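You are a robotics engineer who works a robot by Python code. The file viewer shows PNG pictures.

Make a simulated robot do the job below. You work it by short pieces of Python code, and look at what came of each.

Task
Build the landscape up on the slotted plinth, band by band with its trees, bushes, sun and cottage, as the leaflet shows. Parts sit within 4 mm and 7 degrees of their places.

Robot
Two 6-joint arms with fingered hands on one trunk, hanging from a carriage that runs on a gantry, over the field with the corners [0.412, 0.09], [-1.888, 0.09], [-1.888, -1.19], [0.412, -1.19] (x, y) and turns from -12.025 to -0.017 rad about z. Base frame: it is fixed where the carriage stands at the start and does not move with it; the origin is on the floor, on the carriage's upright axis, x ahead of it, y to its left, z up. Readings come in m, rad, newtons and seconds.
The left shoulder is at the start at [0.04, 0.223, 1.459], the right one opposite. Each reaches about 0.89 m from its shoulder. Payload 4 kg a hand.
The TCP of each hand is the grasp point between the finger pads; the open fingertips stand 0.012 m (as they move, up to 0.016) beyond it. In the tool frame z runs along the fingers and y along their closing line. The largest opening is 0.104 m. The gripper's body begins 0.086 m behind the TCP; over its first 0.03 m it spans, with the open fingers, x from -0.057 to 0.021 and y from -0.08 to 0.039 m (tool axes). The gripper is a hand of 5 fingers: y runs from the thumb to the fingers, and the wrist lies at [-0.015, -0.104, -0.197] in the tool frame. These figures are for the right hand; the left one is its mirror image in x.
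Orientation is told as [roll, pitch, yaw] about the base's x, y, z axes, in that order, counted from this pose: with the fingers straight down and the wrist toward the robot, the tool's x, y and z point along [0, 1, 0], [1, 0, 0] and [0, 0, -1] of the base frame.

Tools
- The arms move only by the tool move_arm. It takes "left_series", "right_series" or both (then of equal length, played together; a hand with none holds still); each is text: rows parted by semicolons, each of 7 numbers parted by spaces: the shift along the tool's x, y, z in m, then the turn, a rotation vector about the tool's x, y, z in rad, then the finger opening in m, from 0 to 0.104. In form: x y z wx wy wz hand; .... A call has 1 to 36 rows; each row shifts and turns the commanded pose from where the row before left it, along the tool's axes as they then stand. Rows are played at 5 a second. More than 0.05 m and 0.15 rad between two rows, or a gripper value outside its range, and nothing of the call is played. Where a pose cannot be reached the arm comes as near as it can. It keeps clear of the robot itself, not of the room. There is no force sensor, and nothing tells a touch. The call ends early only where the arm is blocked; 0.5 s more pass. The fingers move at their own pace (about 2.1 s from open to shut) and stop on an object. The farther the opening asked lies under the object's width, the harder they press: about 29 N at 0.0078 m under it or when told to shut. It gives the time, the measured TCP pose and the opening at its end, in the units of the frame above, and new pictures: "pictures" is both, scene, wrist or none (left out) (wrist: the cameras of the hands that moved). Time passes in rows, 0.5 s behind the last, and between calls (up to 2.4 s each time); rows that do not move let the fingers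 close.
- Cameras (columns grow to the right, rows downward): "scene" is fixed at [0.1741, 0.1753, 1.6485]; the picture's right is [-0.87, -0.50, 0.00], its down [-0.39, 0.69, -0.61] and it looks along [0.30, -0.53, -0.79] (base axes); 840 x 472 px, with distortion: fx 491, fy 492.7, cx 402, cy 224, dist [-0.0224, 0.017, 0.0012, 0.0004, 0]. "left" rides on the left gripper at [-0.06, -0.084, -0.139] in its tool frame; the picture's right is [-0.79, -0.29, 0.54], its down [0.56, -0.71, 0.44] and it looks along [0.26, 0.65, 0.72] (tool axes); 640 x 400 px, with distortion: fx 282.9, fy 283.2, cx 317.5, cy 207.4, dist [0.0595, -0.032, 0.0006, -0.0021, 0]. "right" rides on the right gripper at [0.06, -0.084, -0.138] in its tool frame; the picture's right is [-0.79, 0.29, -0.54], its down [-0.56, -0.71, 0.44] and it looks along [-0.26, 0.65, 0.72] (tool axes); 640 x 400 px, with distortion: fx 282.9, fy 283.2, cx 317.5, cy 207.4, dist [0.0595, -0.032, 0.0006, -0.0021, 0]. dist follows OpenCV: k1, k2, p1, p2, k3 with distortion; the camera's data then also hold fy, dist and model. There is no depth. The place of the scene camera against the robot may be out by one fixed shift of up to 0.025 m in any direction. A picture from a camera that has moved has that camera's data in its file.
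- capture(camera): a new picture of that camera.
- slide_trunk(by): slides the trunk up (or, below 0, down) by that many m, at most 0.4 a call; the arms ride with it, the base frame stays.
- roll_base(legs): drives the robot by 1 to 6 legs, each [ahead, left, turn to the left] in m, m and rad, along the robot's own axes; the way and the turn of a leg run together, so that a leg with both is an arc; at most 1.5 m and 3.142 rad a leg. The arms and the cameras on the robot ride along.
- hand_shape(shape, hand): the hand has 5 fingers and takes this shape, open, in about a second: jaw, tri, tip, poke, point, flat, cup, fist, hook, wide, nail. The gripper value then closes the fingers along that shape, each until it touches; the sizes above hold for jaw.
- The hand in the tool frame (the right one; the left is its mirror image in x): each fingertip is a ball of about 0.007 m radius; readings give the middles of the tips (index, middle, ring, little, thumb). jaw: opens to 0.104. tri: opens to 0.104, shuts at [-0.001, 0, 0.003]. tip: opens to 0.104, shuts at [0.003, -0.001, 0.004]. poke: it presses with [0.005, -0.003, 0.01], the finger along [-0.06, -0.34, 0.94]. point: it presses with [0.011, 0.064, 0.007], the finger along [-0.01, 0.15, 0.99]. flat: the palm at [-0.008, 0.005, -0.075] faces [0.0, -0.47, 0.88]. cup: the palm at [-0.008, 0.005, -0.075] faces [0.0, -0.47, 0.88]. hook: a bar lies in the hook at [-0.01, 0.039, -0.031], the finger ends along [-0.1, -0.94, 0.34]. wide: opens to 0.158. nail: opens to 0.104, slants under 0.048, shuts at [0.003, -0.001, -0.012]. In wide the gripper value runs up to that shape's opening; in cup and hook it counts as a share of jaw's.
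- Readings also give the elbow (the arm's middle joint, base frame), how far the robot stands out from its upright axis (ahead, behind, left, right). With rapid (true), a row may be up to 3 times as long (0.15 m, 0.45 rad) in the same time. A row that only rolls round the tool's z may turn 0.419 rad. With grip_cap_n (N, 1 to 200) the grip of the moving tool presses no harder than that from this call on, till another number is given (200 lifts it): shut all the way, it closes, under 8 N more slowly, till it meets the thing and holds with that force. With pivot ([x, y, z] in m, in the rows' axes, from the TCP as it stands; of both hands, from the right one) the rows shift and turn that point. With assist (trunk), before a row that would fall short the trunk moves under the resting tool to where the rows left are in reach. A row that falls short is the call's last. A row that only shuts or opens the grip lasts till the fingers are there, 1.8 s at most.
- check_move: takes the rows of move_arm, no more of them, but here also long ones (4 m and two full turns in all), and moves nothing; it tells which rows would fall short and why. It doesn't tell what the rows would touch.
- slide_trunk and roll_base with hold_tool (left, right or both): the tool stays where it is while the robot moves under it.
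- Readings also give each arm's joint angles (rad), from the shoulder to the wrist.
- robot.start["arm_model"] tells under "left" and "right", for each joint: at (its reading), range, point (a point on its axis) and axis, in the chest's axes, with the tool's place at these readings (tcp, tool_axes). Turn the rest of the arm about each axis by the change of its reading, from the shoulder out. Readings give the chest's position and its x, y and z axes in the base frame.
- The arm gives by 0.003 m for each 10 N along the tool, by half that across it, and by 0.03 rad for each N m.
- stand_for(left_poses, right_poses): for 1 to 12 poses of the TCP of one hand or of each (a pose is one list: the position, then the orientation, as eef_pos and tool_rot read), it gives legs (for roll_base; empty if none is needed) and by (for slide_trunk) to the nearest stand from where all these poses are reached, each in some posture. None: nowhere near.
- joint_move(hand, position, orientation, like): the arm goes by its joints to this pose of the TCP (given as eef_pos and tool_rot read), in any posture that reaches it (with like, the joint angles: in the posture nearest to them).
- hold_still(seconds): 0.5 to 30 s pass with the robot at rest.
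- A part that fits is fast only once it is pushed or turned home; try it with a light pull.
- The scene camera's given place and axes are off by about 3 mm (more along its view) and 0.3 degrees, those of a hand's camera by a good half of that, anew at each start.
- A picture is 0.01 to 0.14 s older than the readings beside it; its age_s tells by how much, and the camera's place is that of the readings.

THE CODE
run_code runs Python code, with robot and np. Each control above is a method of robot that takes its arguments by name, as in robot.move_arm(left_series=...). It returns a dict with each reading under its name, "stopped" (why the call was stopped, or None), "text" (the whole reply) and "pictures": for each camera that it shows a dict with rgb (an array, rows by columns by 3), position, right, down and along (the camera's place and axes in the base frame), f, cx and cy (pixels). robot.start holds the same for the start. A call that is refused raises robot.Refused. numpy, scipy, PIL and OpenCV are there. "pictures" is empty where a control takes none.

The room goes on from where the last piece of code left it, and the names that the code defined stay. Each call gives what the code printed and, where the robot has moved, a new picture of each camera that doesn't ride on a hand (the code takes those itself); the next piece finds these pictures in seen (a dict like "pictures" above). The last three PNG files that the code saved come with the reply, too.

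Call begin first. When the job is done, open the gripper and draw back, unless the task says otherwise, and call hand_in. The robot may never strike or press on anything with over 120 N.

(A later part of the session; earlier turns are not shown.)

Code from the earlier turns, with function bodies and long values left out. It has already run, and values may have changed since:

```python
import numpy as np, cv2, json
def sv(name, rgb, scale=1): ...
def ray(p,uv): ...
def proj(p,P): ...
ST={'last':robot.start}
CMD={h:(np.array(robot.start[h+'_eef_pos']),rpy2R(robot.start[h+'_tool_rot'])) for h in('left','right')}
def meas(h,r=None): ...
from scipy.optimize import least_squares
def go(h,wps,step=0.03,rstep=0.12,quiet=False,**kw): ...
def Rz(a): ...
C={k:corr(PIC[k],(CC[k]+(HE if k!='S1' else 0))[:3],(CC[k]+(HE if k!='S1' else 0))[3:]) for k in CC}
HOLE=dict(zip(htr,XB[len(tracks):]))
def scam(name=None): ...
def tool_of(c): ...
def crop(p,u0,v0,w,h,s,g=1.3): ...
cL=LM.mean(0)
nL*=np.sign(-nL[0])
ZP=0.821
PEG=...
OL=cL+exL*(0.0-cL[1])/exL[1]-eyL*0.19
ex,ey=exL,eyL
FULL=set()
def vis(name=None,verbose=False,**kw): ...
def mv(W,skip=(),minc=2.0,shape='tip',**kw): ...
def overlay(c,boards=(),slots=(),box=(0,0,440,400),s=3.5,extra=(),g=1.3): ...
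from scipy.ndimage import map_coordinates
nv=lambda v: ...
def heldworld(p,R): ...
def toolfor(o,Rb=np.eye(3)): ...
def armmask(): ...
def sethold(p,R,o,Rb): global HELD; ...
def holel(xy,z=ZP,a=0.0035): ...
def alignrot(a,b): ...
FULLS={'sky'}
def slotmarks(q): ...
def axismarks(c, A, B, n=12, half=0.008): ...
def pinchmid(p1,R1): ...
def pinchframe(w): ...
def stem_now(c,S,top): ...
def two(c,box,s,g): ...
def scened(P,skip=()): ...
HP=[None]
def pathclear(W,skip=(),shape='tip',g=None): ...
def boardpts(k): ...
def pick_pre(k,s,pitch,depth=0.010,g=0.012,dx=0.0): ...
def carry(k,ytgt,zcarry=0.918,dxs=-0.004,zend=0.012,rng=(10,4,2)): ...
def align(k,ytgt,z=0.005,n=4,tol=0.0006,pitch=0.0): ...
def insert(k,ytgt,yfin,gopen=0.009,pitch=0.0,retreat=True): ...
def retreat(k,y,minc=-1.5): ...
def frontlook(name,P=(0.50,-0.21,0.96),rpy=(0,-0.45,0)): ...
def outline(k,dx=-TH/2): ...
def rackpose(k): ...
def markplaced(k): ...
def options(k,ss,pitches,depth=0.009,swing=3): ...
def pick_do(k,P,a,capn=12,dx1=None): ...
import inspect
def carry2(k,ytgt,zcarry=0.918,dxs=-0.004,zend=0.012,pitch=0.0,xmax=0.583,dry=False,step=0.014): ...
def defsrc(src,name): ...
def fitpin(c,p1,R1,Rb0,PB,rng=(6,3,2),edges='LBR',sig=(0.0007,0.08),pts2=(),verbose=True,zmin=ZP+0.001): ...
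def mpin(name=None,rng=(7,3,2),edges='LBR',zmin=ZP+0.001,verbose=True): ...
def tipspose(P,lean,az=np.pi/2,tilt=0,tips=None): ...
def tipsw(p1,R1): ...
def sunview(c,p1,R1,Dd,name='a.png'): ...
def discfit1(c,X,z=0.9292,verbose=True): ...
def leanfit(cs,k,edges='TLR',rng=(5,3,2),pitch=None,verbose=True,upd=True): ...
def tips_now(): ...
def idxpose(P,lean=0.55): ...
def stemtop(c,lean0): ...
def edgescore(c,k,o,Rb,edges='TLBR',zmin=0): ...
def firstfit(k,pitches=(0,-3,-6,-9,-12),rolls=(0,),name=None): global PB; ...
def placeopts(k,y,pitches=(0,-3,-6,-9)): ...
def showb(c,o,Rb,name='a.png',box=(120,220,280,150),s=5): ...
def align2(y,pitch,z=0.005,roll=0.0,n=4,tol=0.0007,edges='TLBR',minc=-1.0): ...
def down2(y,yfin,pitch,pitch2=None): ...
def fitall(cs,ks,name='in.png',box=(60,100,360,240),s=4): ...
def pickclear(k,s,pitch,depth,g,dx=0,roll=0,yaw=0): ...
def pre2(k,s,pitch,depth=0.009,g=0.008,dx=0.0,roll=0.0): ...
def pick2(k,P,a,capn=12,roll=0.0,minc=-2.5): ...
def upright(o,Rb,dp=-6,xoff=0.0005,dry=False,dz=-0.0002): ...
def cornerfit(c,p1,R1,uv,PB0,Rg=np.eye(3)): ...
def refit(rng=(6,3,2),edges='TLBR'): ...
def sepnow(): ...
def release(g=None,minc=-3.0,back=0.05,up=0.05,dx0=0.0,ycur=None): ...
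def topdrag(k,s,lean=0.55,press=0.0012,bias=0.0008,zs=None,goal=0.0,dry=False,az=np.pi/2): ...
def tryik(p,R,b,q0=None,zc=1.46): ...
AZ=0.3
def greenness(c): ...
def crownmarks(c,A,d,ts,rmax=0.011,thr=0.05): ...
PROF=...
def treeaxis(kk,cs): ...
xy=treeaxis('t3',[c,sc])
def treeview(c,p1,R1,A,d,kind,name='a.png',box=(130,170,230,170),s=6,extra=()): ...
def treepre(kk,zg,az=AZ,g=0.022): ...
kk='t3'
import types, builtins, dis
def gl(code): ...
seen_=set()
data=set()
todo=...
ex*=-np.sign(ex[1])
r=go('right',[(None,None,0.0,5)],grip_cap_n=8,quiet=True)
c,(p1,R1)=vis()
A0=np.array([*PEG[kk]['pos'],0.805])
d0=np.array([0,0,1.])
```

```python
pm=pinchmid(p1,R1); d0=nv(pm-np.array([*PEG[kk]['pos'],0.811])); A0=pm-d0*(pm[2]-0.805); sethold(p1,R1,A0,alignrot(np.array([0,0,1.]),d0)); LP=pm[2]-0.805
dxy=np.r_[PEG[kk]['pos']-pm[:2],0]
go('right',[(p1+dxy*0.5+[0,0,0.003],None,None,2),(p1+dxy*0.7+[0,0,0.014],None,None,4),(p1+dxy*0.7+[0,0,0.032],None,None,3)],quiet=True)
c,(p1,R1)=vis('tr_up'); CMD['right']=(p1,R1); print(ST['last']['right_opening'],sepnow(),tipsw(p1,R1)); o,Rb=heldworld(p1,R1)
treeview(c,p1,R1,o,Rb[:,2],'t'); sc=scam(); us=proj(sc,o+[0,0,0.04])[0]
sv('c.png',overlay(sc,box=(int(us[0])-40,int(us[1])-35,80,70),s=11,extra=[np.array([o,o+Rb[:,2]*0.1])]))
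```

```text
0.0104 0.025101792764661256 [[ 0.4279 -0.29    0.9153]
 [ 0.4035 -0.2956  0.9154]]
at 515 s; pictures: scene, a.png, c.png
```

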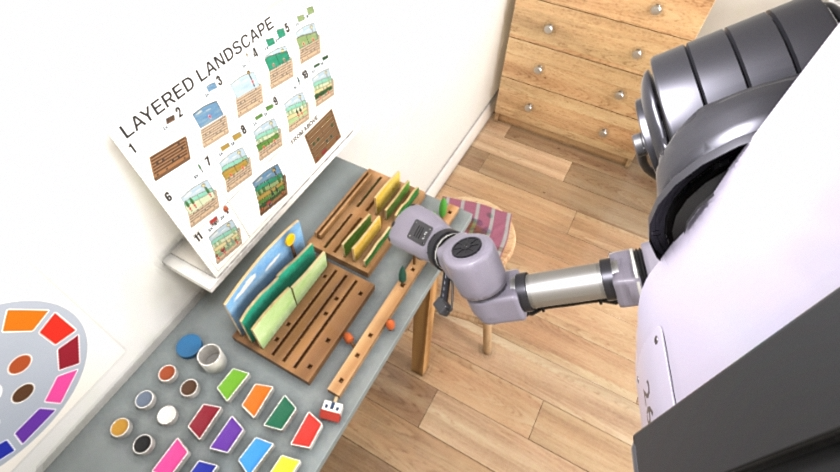

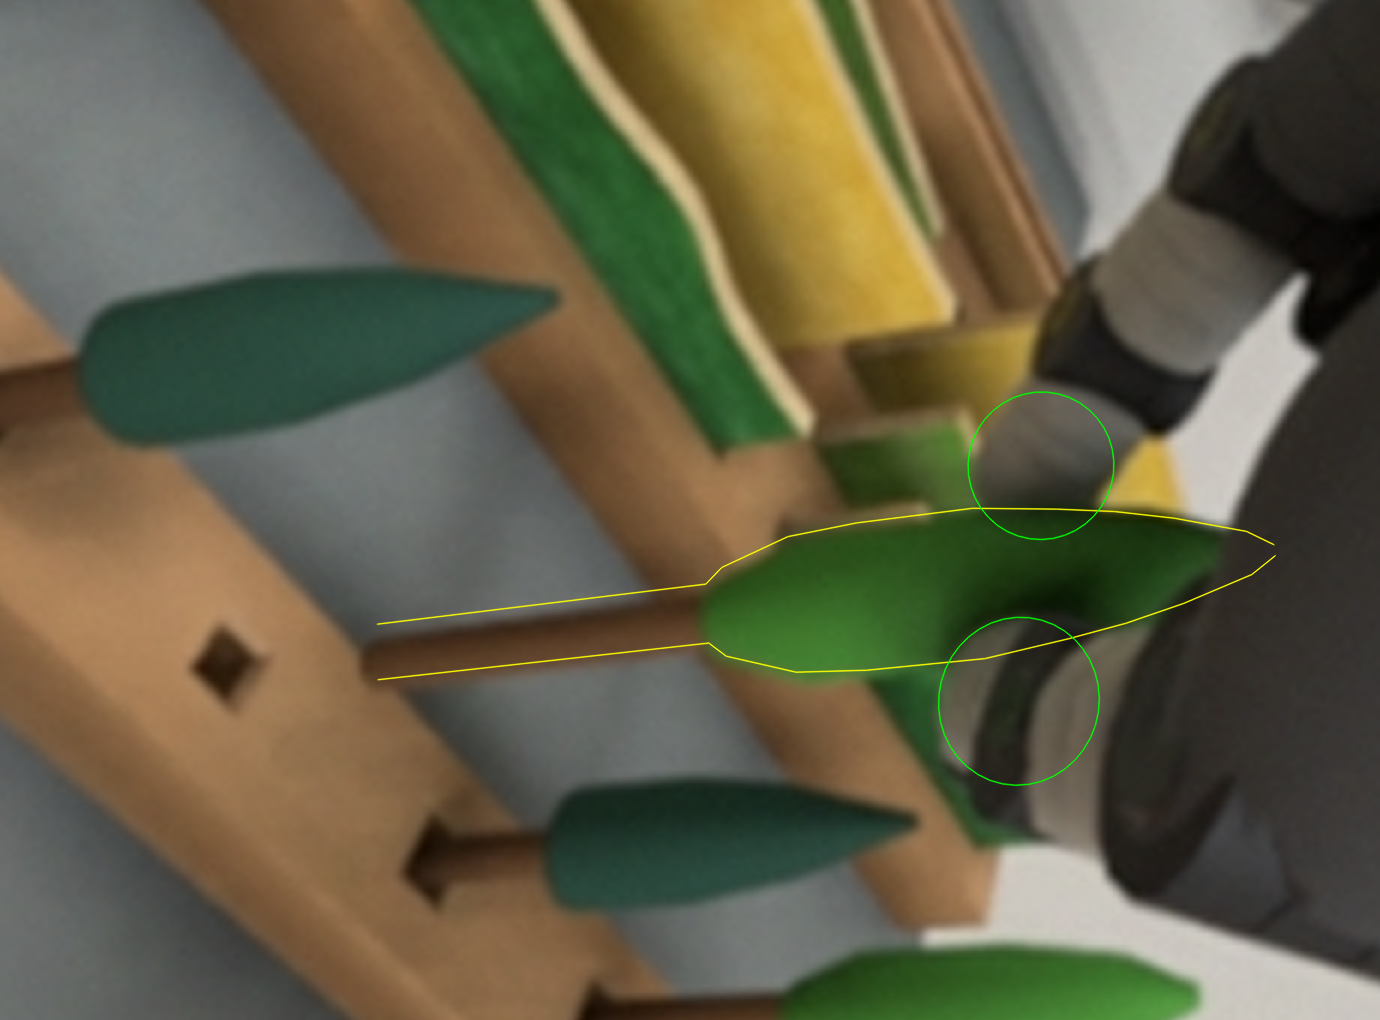

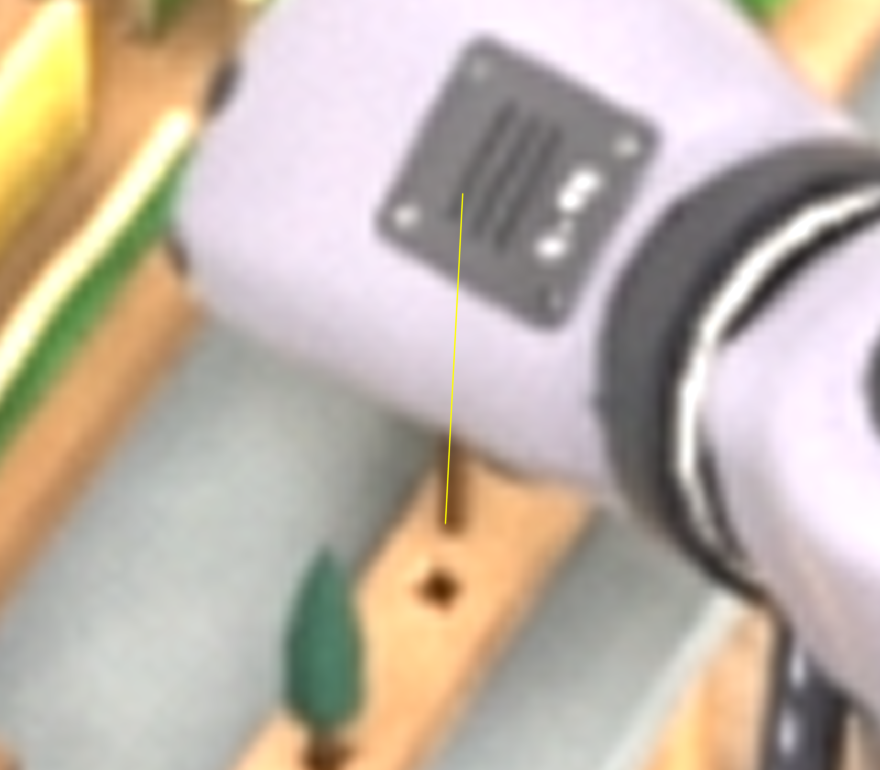

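```python
def treepts(kind):
    zz,rs=PROF[kind]; h=np.arange(0,zz[-1]-zz[0],0.004); return (np.c_[0*h,0*h,h],np.interp(h+zz[0],zz,rs))
def treemeas(kind,verbose=True,wait=True,name=None,rr=6,hmin=0.004):
    c,(p1,R1)=vis(name,wait=wait); S=scam(); o,Rb=heldworld(p1,R1); d=Rb[:,2]; pm=pinchmid(p1,R1); o=o+(pm-(o+d*LP))*[1,1,0]*0; hs=0.039 if kind=='t' else 0.023
    ts=np.arange(0.05,0.068,0.003) if kind=='t' else np.arange(0.033,0.048,0.003)
    A,d1=o,d
    for it in range(2):
        mw=[m[0] for m in axismarks(c,A+d1*hmin,A+d1*hs,n=12,half=0.0075 if it==0 else 0.006) if 0.0035<m[1]<0.0068]
        mw+=[m[0] for m in crownmarks(c,A,d1,ts,rmax=0.0125) if abs(m[1]-2*np.interp(0.805+m[2],*PROF[kind]))<0.002]
        am=armmask(); ms=[m[0] for m in axismarks(S,A+d1*max(hmin,0.005),A+d1*hs,n=8) if 0.003<m[1]<0.0075 and not am[int(m[0][1]),int(m[0][0])]]
        ms+=[m[0] for m in crownmarks(S,A,d1,ts,rmax=0.0125) if abs(m[1]-2*np.interp(0.805+m[2],*PROF[kind]))<0.003 and not am[int(m[0][1]),int(m[0][0])]]
        def f(x):
            A_=o+[x[0],x[1],0]; B_=o+d*LP+[x[2],x[3],0]; r=[]
            for c_,us,sg in ((c,mw,0.00025),(S,ms,0.0004)):
                for u in us:
                    O_,v_=ray(c_,u); r.append((A_-O_)@nv(np.cross(v_,B_-A_))/(sg*np.sqrt(max(len(us),3)/3)))
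            return np.r_[r,x[:2]/0.003,(B_-pm)[:2]/0.0008]
        s=least_squares(f,np.zeros(4),loss='soft_l1',x_scale=1e-3); x=s.x; A=o+[x[0],x[1],0]; B=o+d*LP+[x[2],x[3],0]; d1=nv(B-A); A=B-d1*LP
    Rb=alignrot(d,d1)@Rb; sethold(p1,R1,A,Rb); lag=p1-CMD['right'][0]; CMD['right']=(p1,R1)
    if verbose: print('  tip',A,'lean deg',np.round(np.degrees(d1[:2]),1),'shift',np.round(x*1000,1),'n',len(mw),len(ms),'lag',np.round(lag*1000,1),'thumb',ST['last']['right_fingertips'][4],'t',ST['last']['time'])
    return c,S,A,Rb
def treeshow(c,S,A,Rb,kind,hk):
    treeview(c,*tool_of(c),A,Rb[:,2],kind,box=(150,210,200,130),s=7,extra=holel(HOLE[hk]))
    us=proj(S,A+[0,0,0.03])[0]; sv('c.png',overlay(S,box=(int(us[0])-35,int(us[1])-30,70,55),s=12,extra=[np.array([A,A+Rb[:,2]*0.07])]+holel(HOLE[hk])))
def treecarry(kk,hk,az=np.pi/2,dx=-0.012):
    kind=PEG[kk]['kind']; PEG[kk]['pos']=None; HP[0]=treepts(kind); p,R=CMD['right']; o,Rb=heldworld(p,R); H=HOLE[hk]
    Rt=alignrot(Rb[:,2],np.array([0,0,1.]))@Rb; R2=Rz(az-AZ)@Rt; zc=0.922
    W=[(p+[0,0,zc-o[2]],None),toolfor([0.47,(o[1]+H[1])/2,zc],Rz((az-AZ)*0.6)@Rt),toolfor([H[0]+dx-0.015,H[1],zc-0.03],R2),toolfor([H[0]+dx,H[1],ZP+0.014],R2)]
    mv(W,step=0.015,rstep=0.08,minc=1.5,quiet=True); return kind
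kind=treecarry(kk,'t1')
c,S,A,Rb=treemeas(kind); treeshow(c,S,A,Rb,kind,'t1')
```

```text
path clearance (11.0, 'plinth', 'held')
  tip [ 0.5471 -0.0389  0.8355] lean deg [-1.1  1.9] shift [ 0.8 -2.1  0.   0.3] n 7 0 lag [-1.1  2.1  0.4] thumb [0.0004, -0.0126, 0.0012] t 522.0
at 522 s; pictures: scene, a.png, c.png
```

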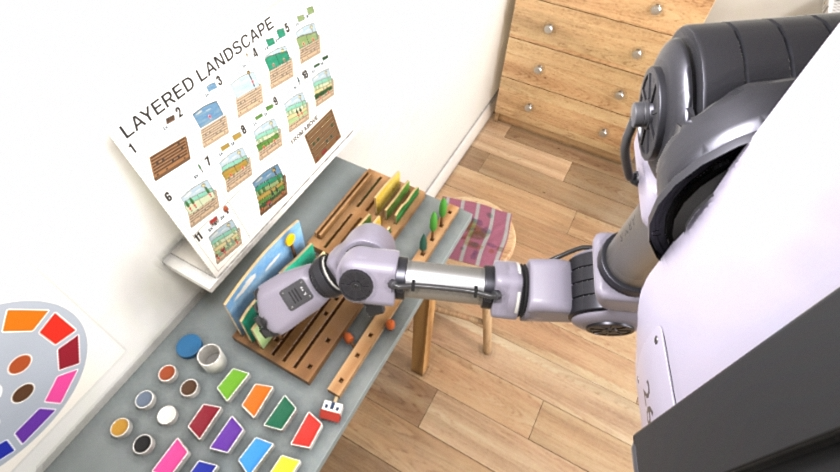

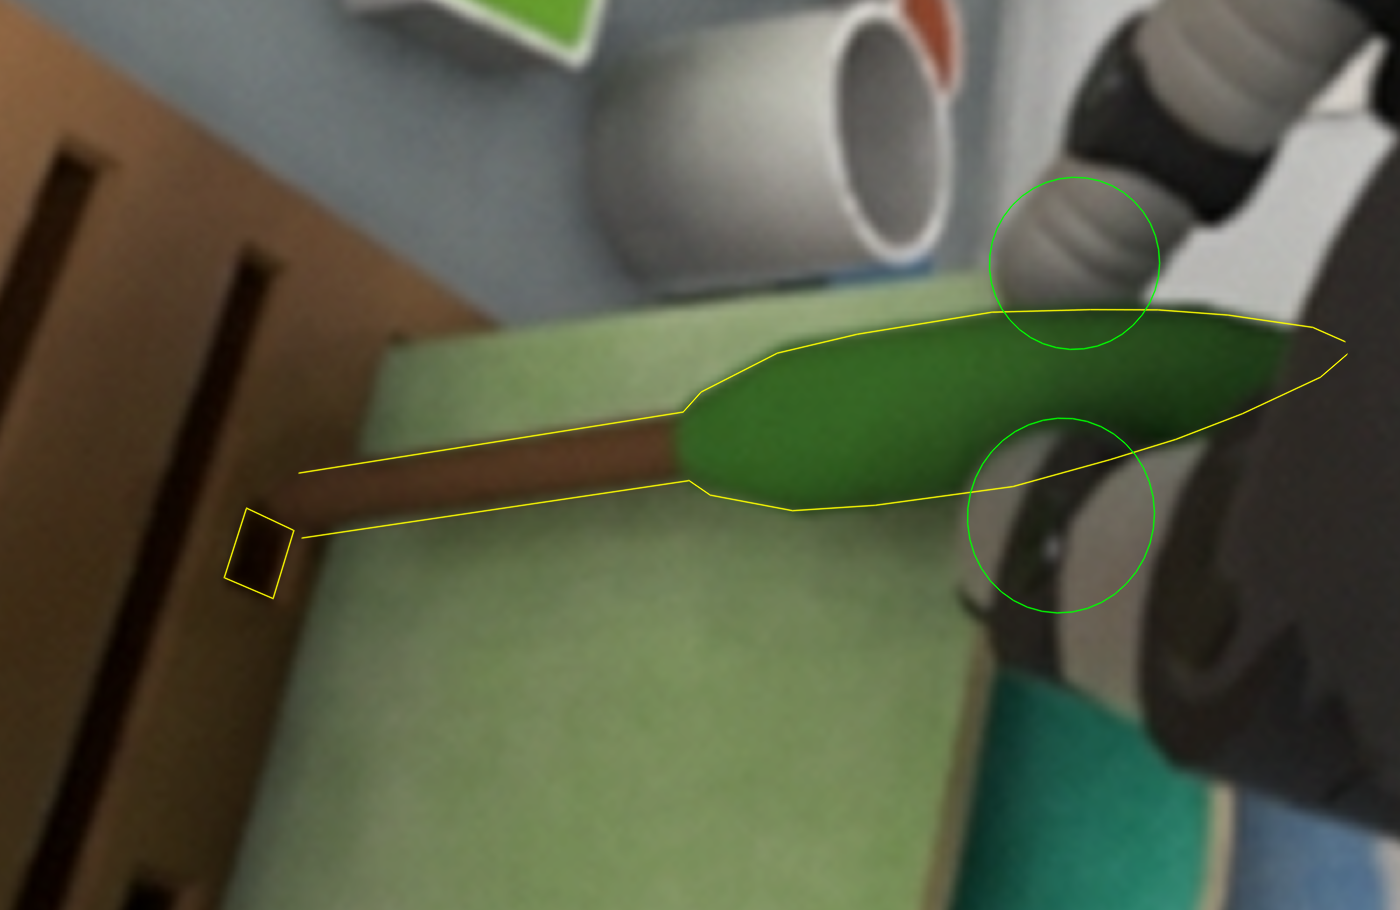

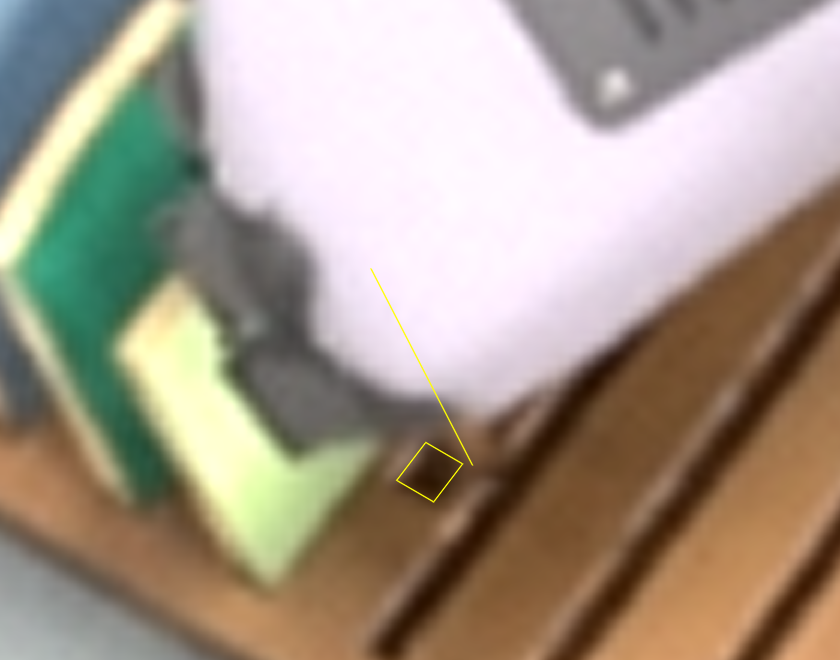

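```python
def redness(c):
    f=cv2.GaussianBlur(c['rgb'].astype('f4'),(0,0),0.6)+2; return (f[...,0]-f[...,1])/(f[...,0]+f[...,1])
def enh(c,u0,v0,w,h,s,g=3.0):
    a_=crop(c,u0,v0,w,h,s,g); q=dict(c); rr_=np.clip((redness(c)-0.1)/0.25,0,1)*255; q['rgb']=np.repeat(rr_[...,None],3,2).astype('u1'); return np.hstack([a_,crop(q,u0,v0,w,h,s,1.0)])
u_=proj(c,A)[0]; us=proj(S,A)[0]; print(u_,us,c['position'])
sv('a.png',np.vstack([enh(c,int(u_[0])-20,int(u_[1])-20,50,40,14,3.0),enh(S,int(us[0])-12,int(us[1])-10,25,20,28,1.8)]))
```

```text
[192.387  281.7102] [279.8786 338.276 ] [ 0.4006 -0.101   0.9785]
at 522 s; pictures: a.png
```

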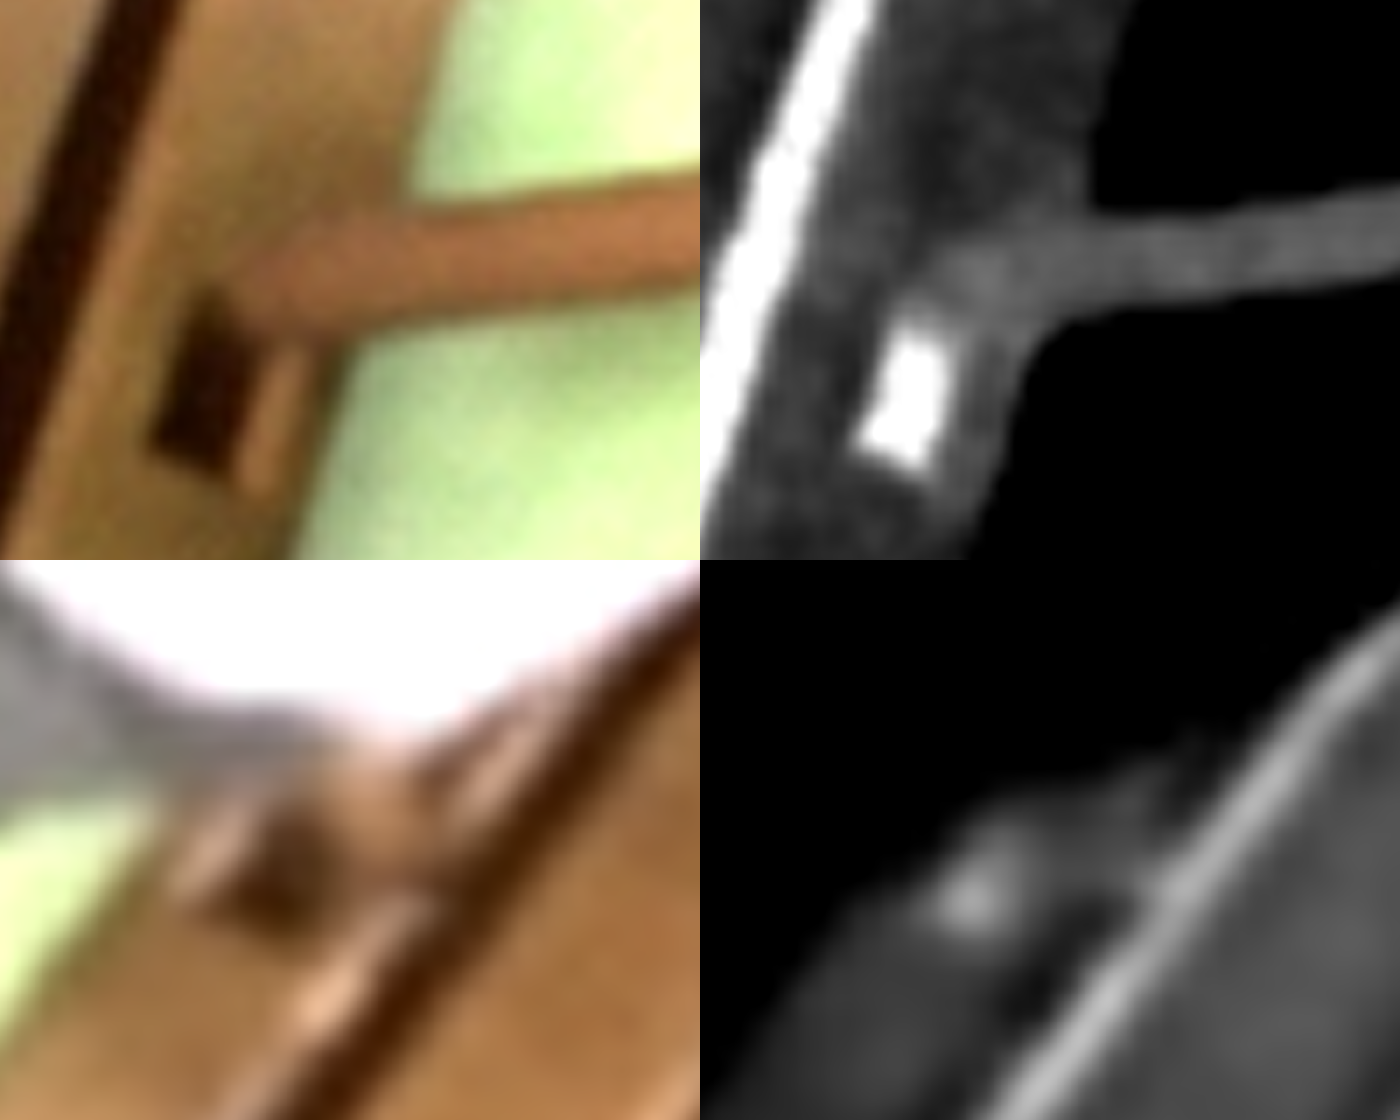

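```python
def alongedge(c,A,d,h0,h1,img,w=1.0):
    # half-way crossing of img along the projected axis between heights h0 and h1; returns pixel, contrast
    U=proj(c,[A+d*h0,A+d*h1]); Lp=np.linalg.norm(U[1]-U[0]); T=(U[1]-U[0])/Lp; N=np.array([T[1],-T[0]]); ss=np.arange(0,Lp,0.2)
    v=np.mean([map_coordinates(img,[(U[0]+ss[:,None]*T+j*N)[:,1],(U[0]+ss[:,None]*T+j*N)[:,0]],order=1) for j in(-w,0,w)],0)
    g=np.abs(np.convolve(v,np.r_[np.ones(8),-np.ones(8)]/8,'same')); g[:16]=0; g[-16:]=0; j=int(np.argmax(g)); a_,b_=v[max(j-22,0):j-11].mean(),v[j+11:j+22].mean()
    seg=np.clip((v[j-12:j+12]-a_)/(b_-a_+1e-9),0,1); s_=ss[j-12]-0.1+(1-seg).sum()*0.2
    return U[0]+s_*T,a_,b_
JH={'t':0.0425,'d':0.0265}
def ends(c,A,d,kind):
    rd=redness(c); T=nv(np.diff(proj(c,[A,A+d*0.04]),axis=0)[0])
    ue,a_,b_=alongedge(c,A,d,-0.014,0.010,rd); uj,a2,b2=alongedge(c,A,d,JH[kind]-0.01,JH[kind]+0.01,rd)
    return ue,a_,b_,uj,a2,b2,T
cu=C['tr_up']; pu,Ru=tool_of(cu); Au=np.array([0.4153,-0.2933,0.8367]); du=nv(np.array([0.4157,-0.2928,0.91535])-Au)
for c_,A_,d_ in ((C['tr_closed'],np.array([*xy,0.805]),np.array([0,0,1.])),(cu,Au,du),(c,A,Rb[:,2])):
    ue,a_,b_,uj,a2,b2,T=ends(c_,A_,d_,'t'); print('end',np.round((ue-proj(c_,A_)[0])@T,2),round(a_,2),round(b_,2),'junction',np.round((uj-proj(c_,A_+d_*JH['t'])[0])@T,2),round(a2,2),round(b2,2),'px/mm',np.linalg.norm(np.diff(proj(c_,[A_,A_+d_*0.001]),axis=0)).round(2))
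p,R=CMD['right']; go('right',[(p+[0,0,0.014],None,None,3)],quiet=True)
c,S,A,Rb=treemeas(kind,name='tr_b'); treeshow(c,S,A,Rb,kind,'t1')
ue,a_,b_,uj,a2,b2,T=ends(c,A,Rb[:,2],'t'); print('end',np.round((ue-proj(c,A)[0])@T,2),round(a_,2),round(b_,2),'junction',np.round((uj-proj(c,A+Rb[:,2]*JH['t'])[0])@T,2))
```

```text
end 9.69 0.13 0.23 junction -1.05 0.18 -0.28 px/mm 1.26
end -2.02 0.14 0.18 junction -1.51 0.17 -0.28 px/mm 1.26
end -7.9 0.15 0.21 junction -2.2 0.17 -0.29 px/mm 1.26
  tip [ 0.5451 -0.0401  0.8499] lean deg [1.3 2.5] shift [-3.2 -1.1  0.  -0.3] n 7 1 lag [ 1.2 -0.1  0.4] thumb [0.0004, -0.0126, 0.0012] t 523.5
end 0.7 -0.06 0.18 junction -0.92
at 523 s; pictures: scene, a.png, c.png
```

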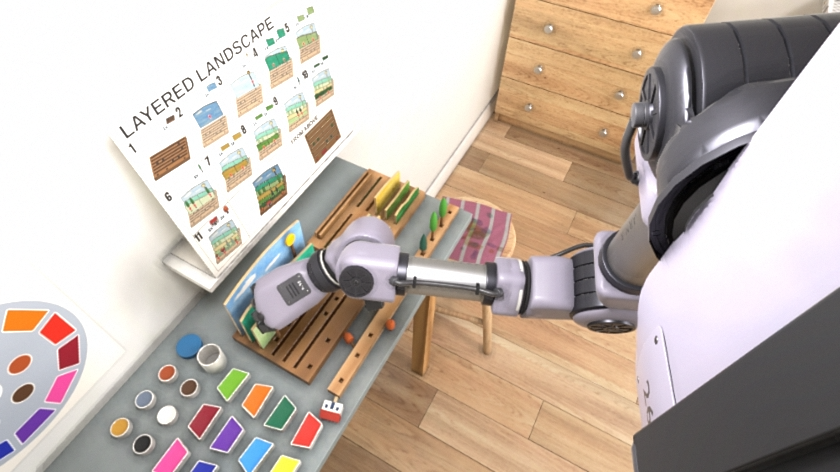

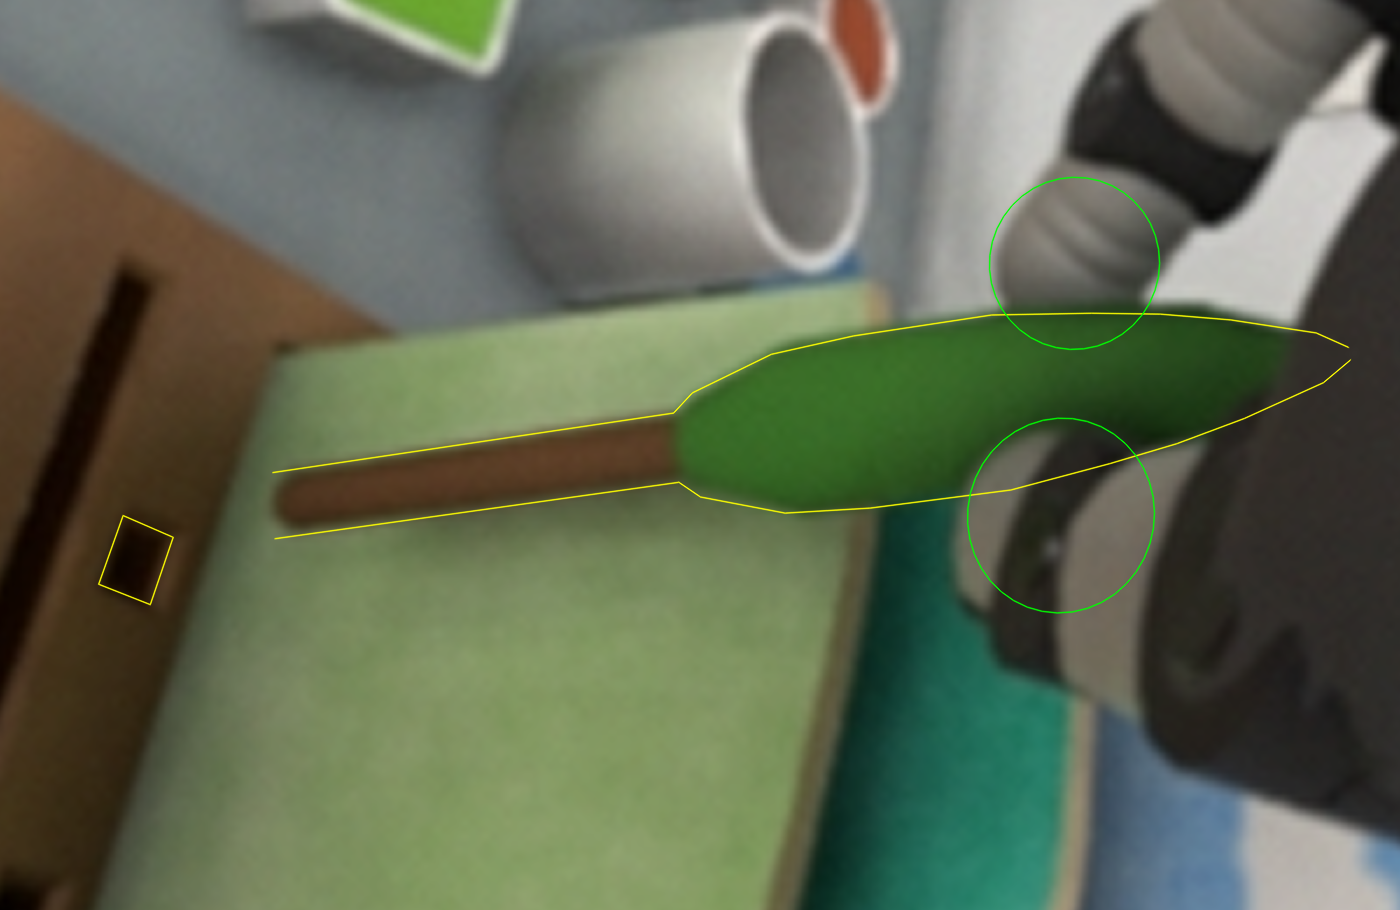

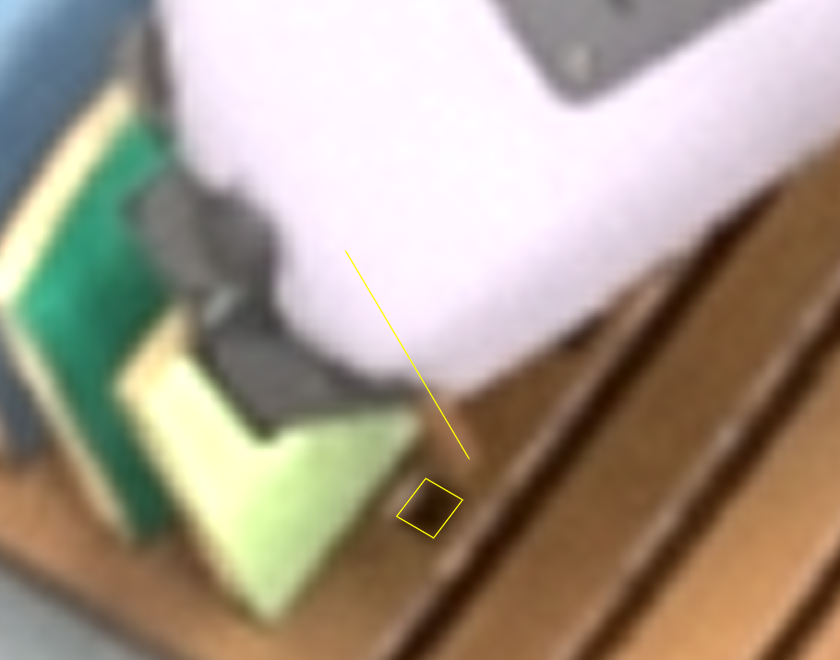

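```python
p1,R1=CMD['right']; pm=pinchmid(p1,R1); B_=A+Rb[:,2]*LP; A2=np.array([0.5462,-0.0397,A[2]]); Rb=alignrot(Rb[:,2],nv(B_-A2))@Rb; sethold(p1,R1,A2,Rb)
src=inspect.getsource(treemeas)
src=src.replace("rr=6,hmin=0.004):","rr=6,hmin=0.004,scene=True):").replace("        def f(x):\n","        if not scene: ms=[]\n        def f(x):\n")
defsrc(src,'treemeas')
def over(hk,z,off=(0,0),lean=(0,0),n=3,step=0.006,minc=-0.5):
    o,Rb=heldworld(*CMD['right']); Rt=alignrot(Rb[:,2],nv([lean[0],lean[1],1]))@Rb; W=[toolfor([HOLE[hk][0]+off[0],HOLE[hk][1]+off[1],z],Rt)+(None,n)]
    w=pathclear(W,skip=['plinth']); print('  clearance',w)
    if w[0]<minc: raise RuntimeError('close')
    go('right',W,step=step,quiet=True)
over('t1',ZP+0.016,off=(-0.004,0),lean=(-0.02,0)); over('t1',ZP+0.0035,lean=(-0.02,0))
c,S,A,Rb=treemeas(kind,scene=False,hmin=0.014); treeshow(c,S,A,Rb,kind,'t1')
u_=proj(c,A)[0]; us=proj(S,A)[0]
sv('b.png',np.vstack([enh(c,int(u_[0])-20,int(u_[1])-20,50,40,14,3.0),enh(S,int(us[0])-12,int(us[1])-10,25,20,28,1.8)]))
```

```text
clearance (7.4, 'lgL', 'held')
  clearance (3.1, 'lgL', 'thumb0')
  tip [ 0.5577 -0.0392  0.8247] lean deg [-1.3  0.9] shift [ 0.4 -0.9 -0.2  0.5] n 7 0 lag [-0.9  0.   0.2] thumb [0.0004, -0.0126, 0.0012] t 525.8
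at 526 s; pictures: scene, a.png, c.png, b.png
```

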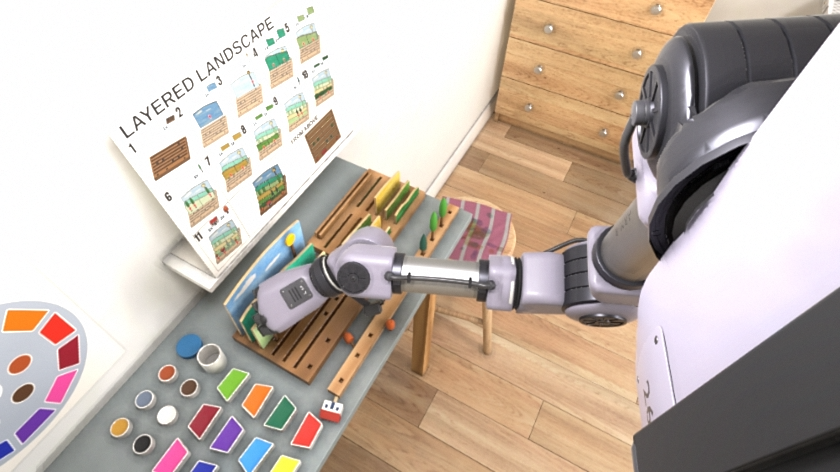

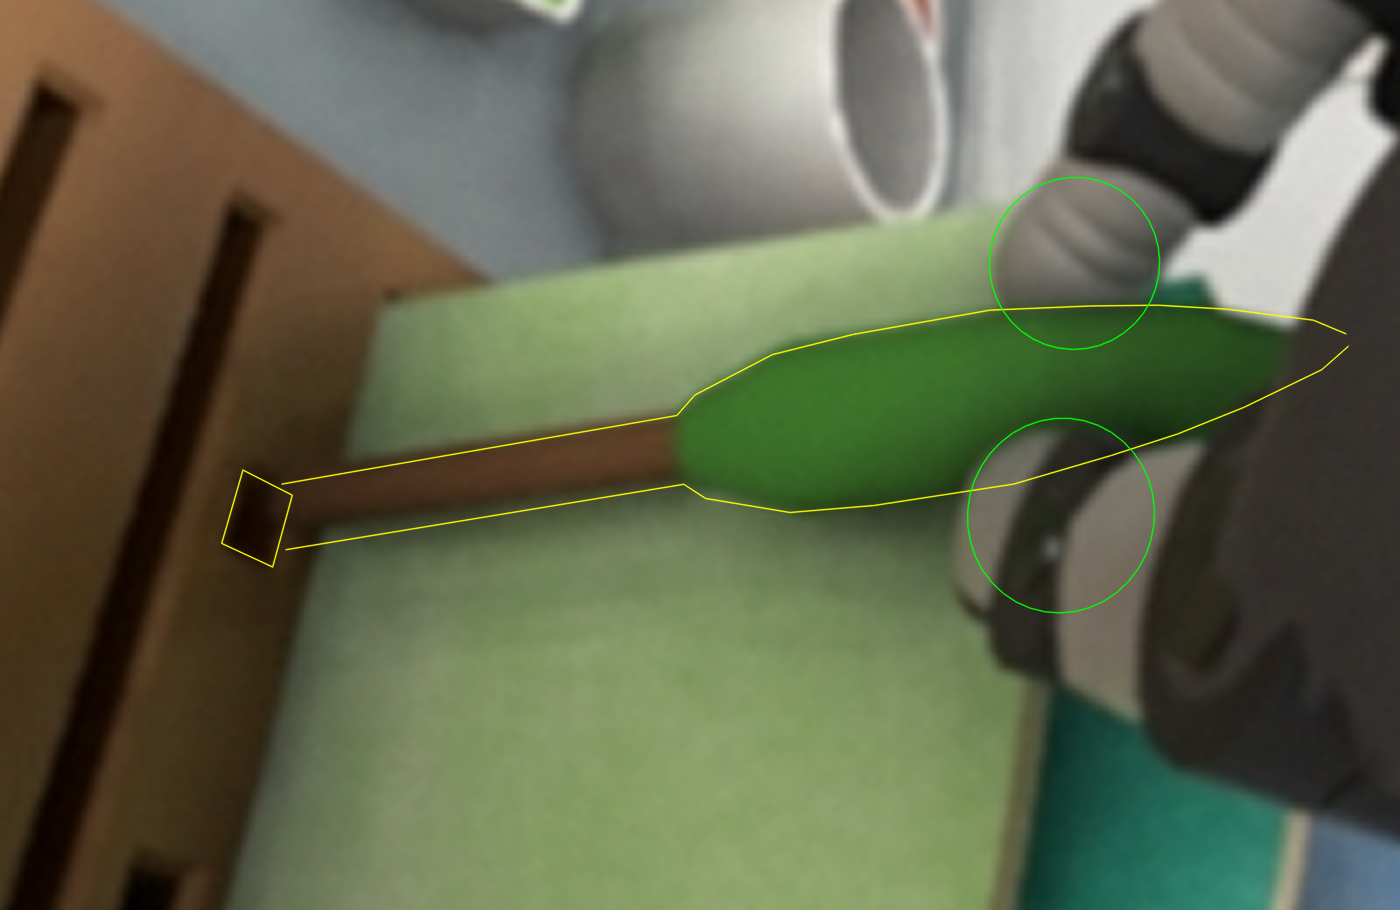

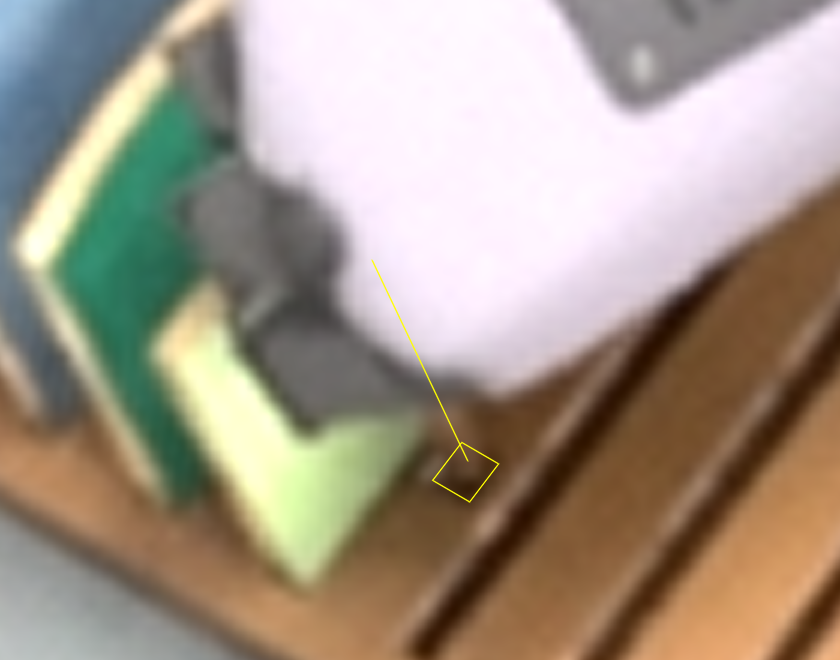

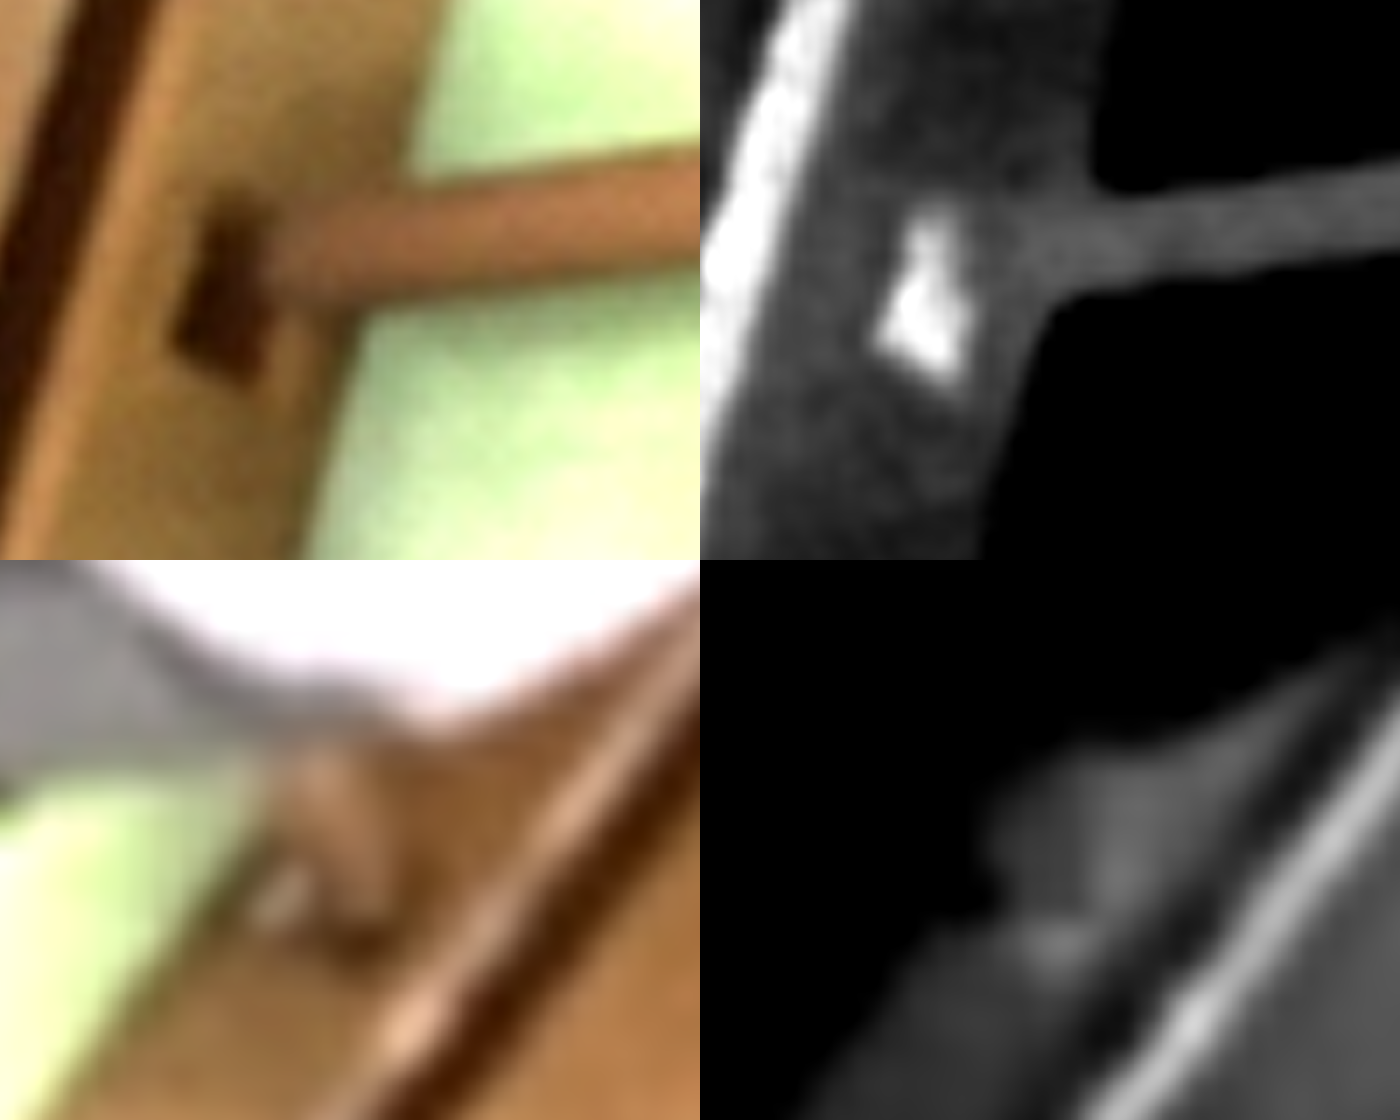

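```python
src=inspect.getsource(treemeas)
src=src.replace("mw=[m[0] for m in axismarks(c,A+d1*hmin,A+d1*hs,n=12,half=0.0075 if it==0 else 0.006) if 0.0035<m[1]<0.0068]",
 "mw=[m[0] for m in rodmarks(c,A+d1*hmin,A+d1*(hs-0.002),BR,12,r=0.0025,rr=7) if 0.0035<m[1]<0.0066]")
defsrc(src,'treemeas')
c,S,A,Rb=treemeas(kind,scene=False,hmin=0.012)
over('t1',ZP+0.002,off=(0.0003,0),lean=(-0.02,0),n=2); over('t1',ZP-0.005,off=(0.0003,0),lean=(-0.015,0),n=4)
pc=CMD['right'][0].copy(); c,(p1,R1)=vis(); print('lag',np.round((p1-pc)*1000,1),tips_now()[[0,4]]); A,Rb=heldworld(p1,R1); S=scam(); treeshow(c,S,A,Rb,kind,'t1')
ue,a_,b_,uj,a2,b2,T=ends(c,A,Rb[:,2],'t'); print(A,'junction',np.round((uj-proj(c,A+Rb[:,2]*JH['t'])[0])@T,2),uj)
```

```text
tip [ 0.5572 -0.0412  0.8247] lean deg [-0.9  0. ] shift [-0.4  1.   0.1 -0.3] n 19 0 lag [-0.  -2.8 -0. ] thumb [0.0004, -0.0126, 0.0012] t 526.3
  clearance (2.0, 'lgL', 'thumb0')
  clearance (0.4, 'lgL', 'thumb0')
lag [2.3 3.2 3.8] [[ 0.0063  0.01    0.0041]
 [-0.001  -0.0127  0.0032]]
[ 0.5616 -0.0354  0.8198] junction 0.35 [247.6854 273.0349]
at 528 s; pictures: scene, a.png, c.png
```

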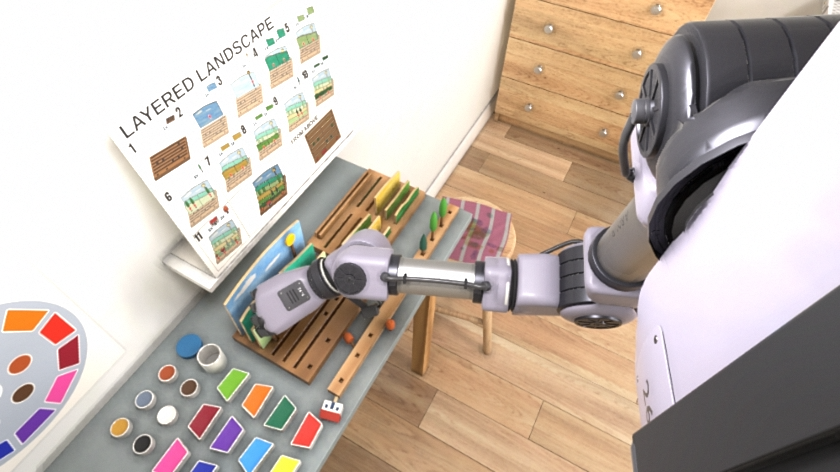

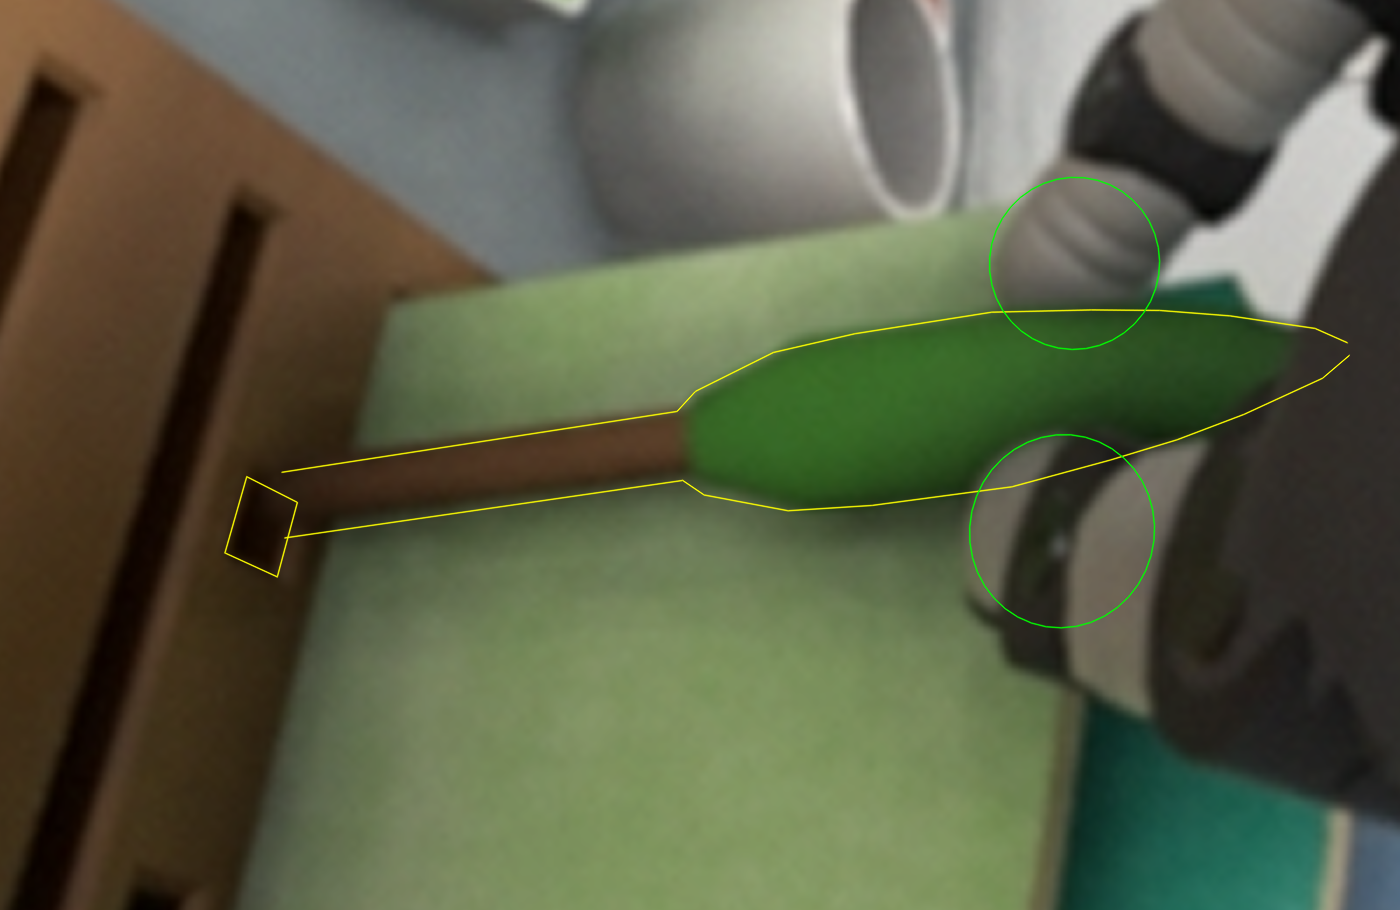

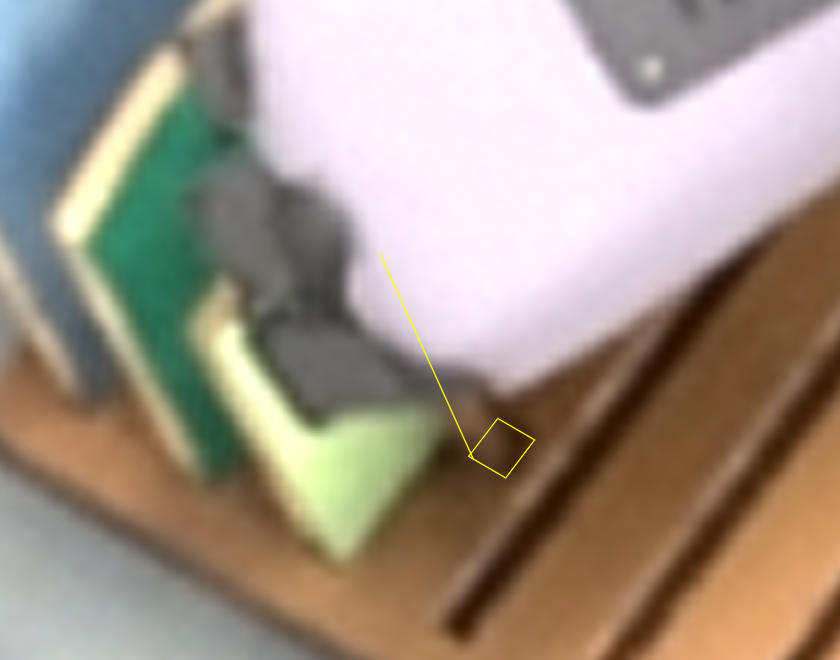

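```python
p,R=CMD['right']; go('right',[(p+[0,0,0.0105],None,None,3)],quiet=True)
FULL.add('t1') if isinstance(FULL,set) else FULL.append('t1')
print(FULL,FULLS)
for i in range(3):
    c,(p1,R1)=vis(verbose=True); print(p1,meas('right')[0],np.round((p1-CMD['right'][0])*1000,1))
Xs,Us,Ns=slotmarks(c); im=overlay(c,box=(0,100,400,300),s=3.5,extra=sum([holel(h) for h in HOLE.values()],[]),slots=[0.5467,0.5229,0.499])
for u_ in Us: cv2.circle(im,(int((u_[0])*3.5),int((u_[1]-100)*3.5)),3,(255,0,0),-1)
sv('a.png',im)
```

```text
{'t1', 'sun'} {'teal', 'lg', 'sky'}
loc: leaf 0 holes ['t2', 'b1'] slots 20 corr [ 1.8 -0.4  1.5  0.2  1.1  0.6] rms 0.2 0.2
[ 0.5594 -0.0358  0.9094] [ 0.5589 -0.0382  0.9086] [ 0.7  2.3 -0.5]
loc: leaf 0 holes ['t2', 'b1'] slots 20 corr [ 1.8 -0.4  1.4  0.4  1.2  0.4] rms 0.22 0.2
[ 0.5594 -0.0358  0.9095] [ 0.559  -0.0382  0.9086] [ 0.7  2.3 -0.4]
loc: leaf 0 holes ['t2', 'b1'] slots 20 corr [ 1.9 -0.4  1.3  0.   1.   0.7] rms 0.24 0.2
[ 0.5594 -0.0358  0.9096] [ 0.559  -0.0381  0.9086] [ 0.7  2.3 -0.4]
at 531 s; pictures: scene, a.png
```

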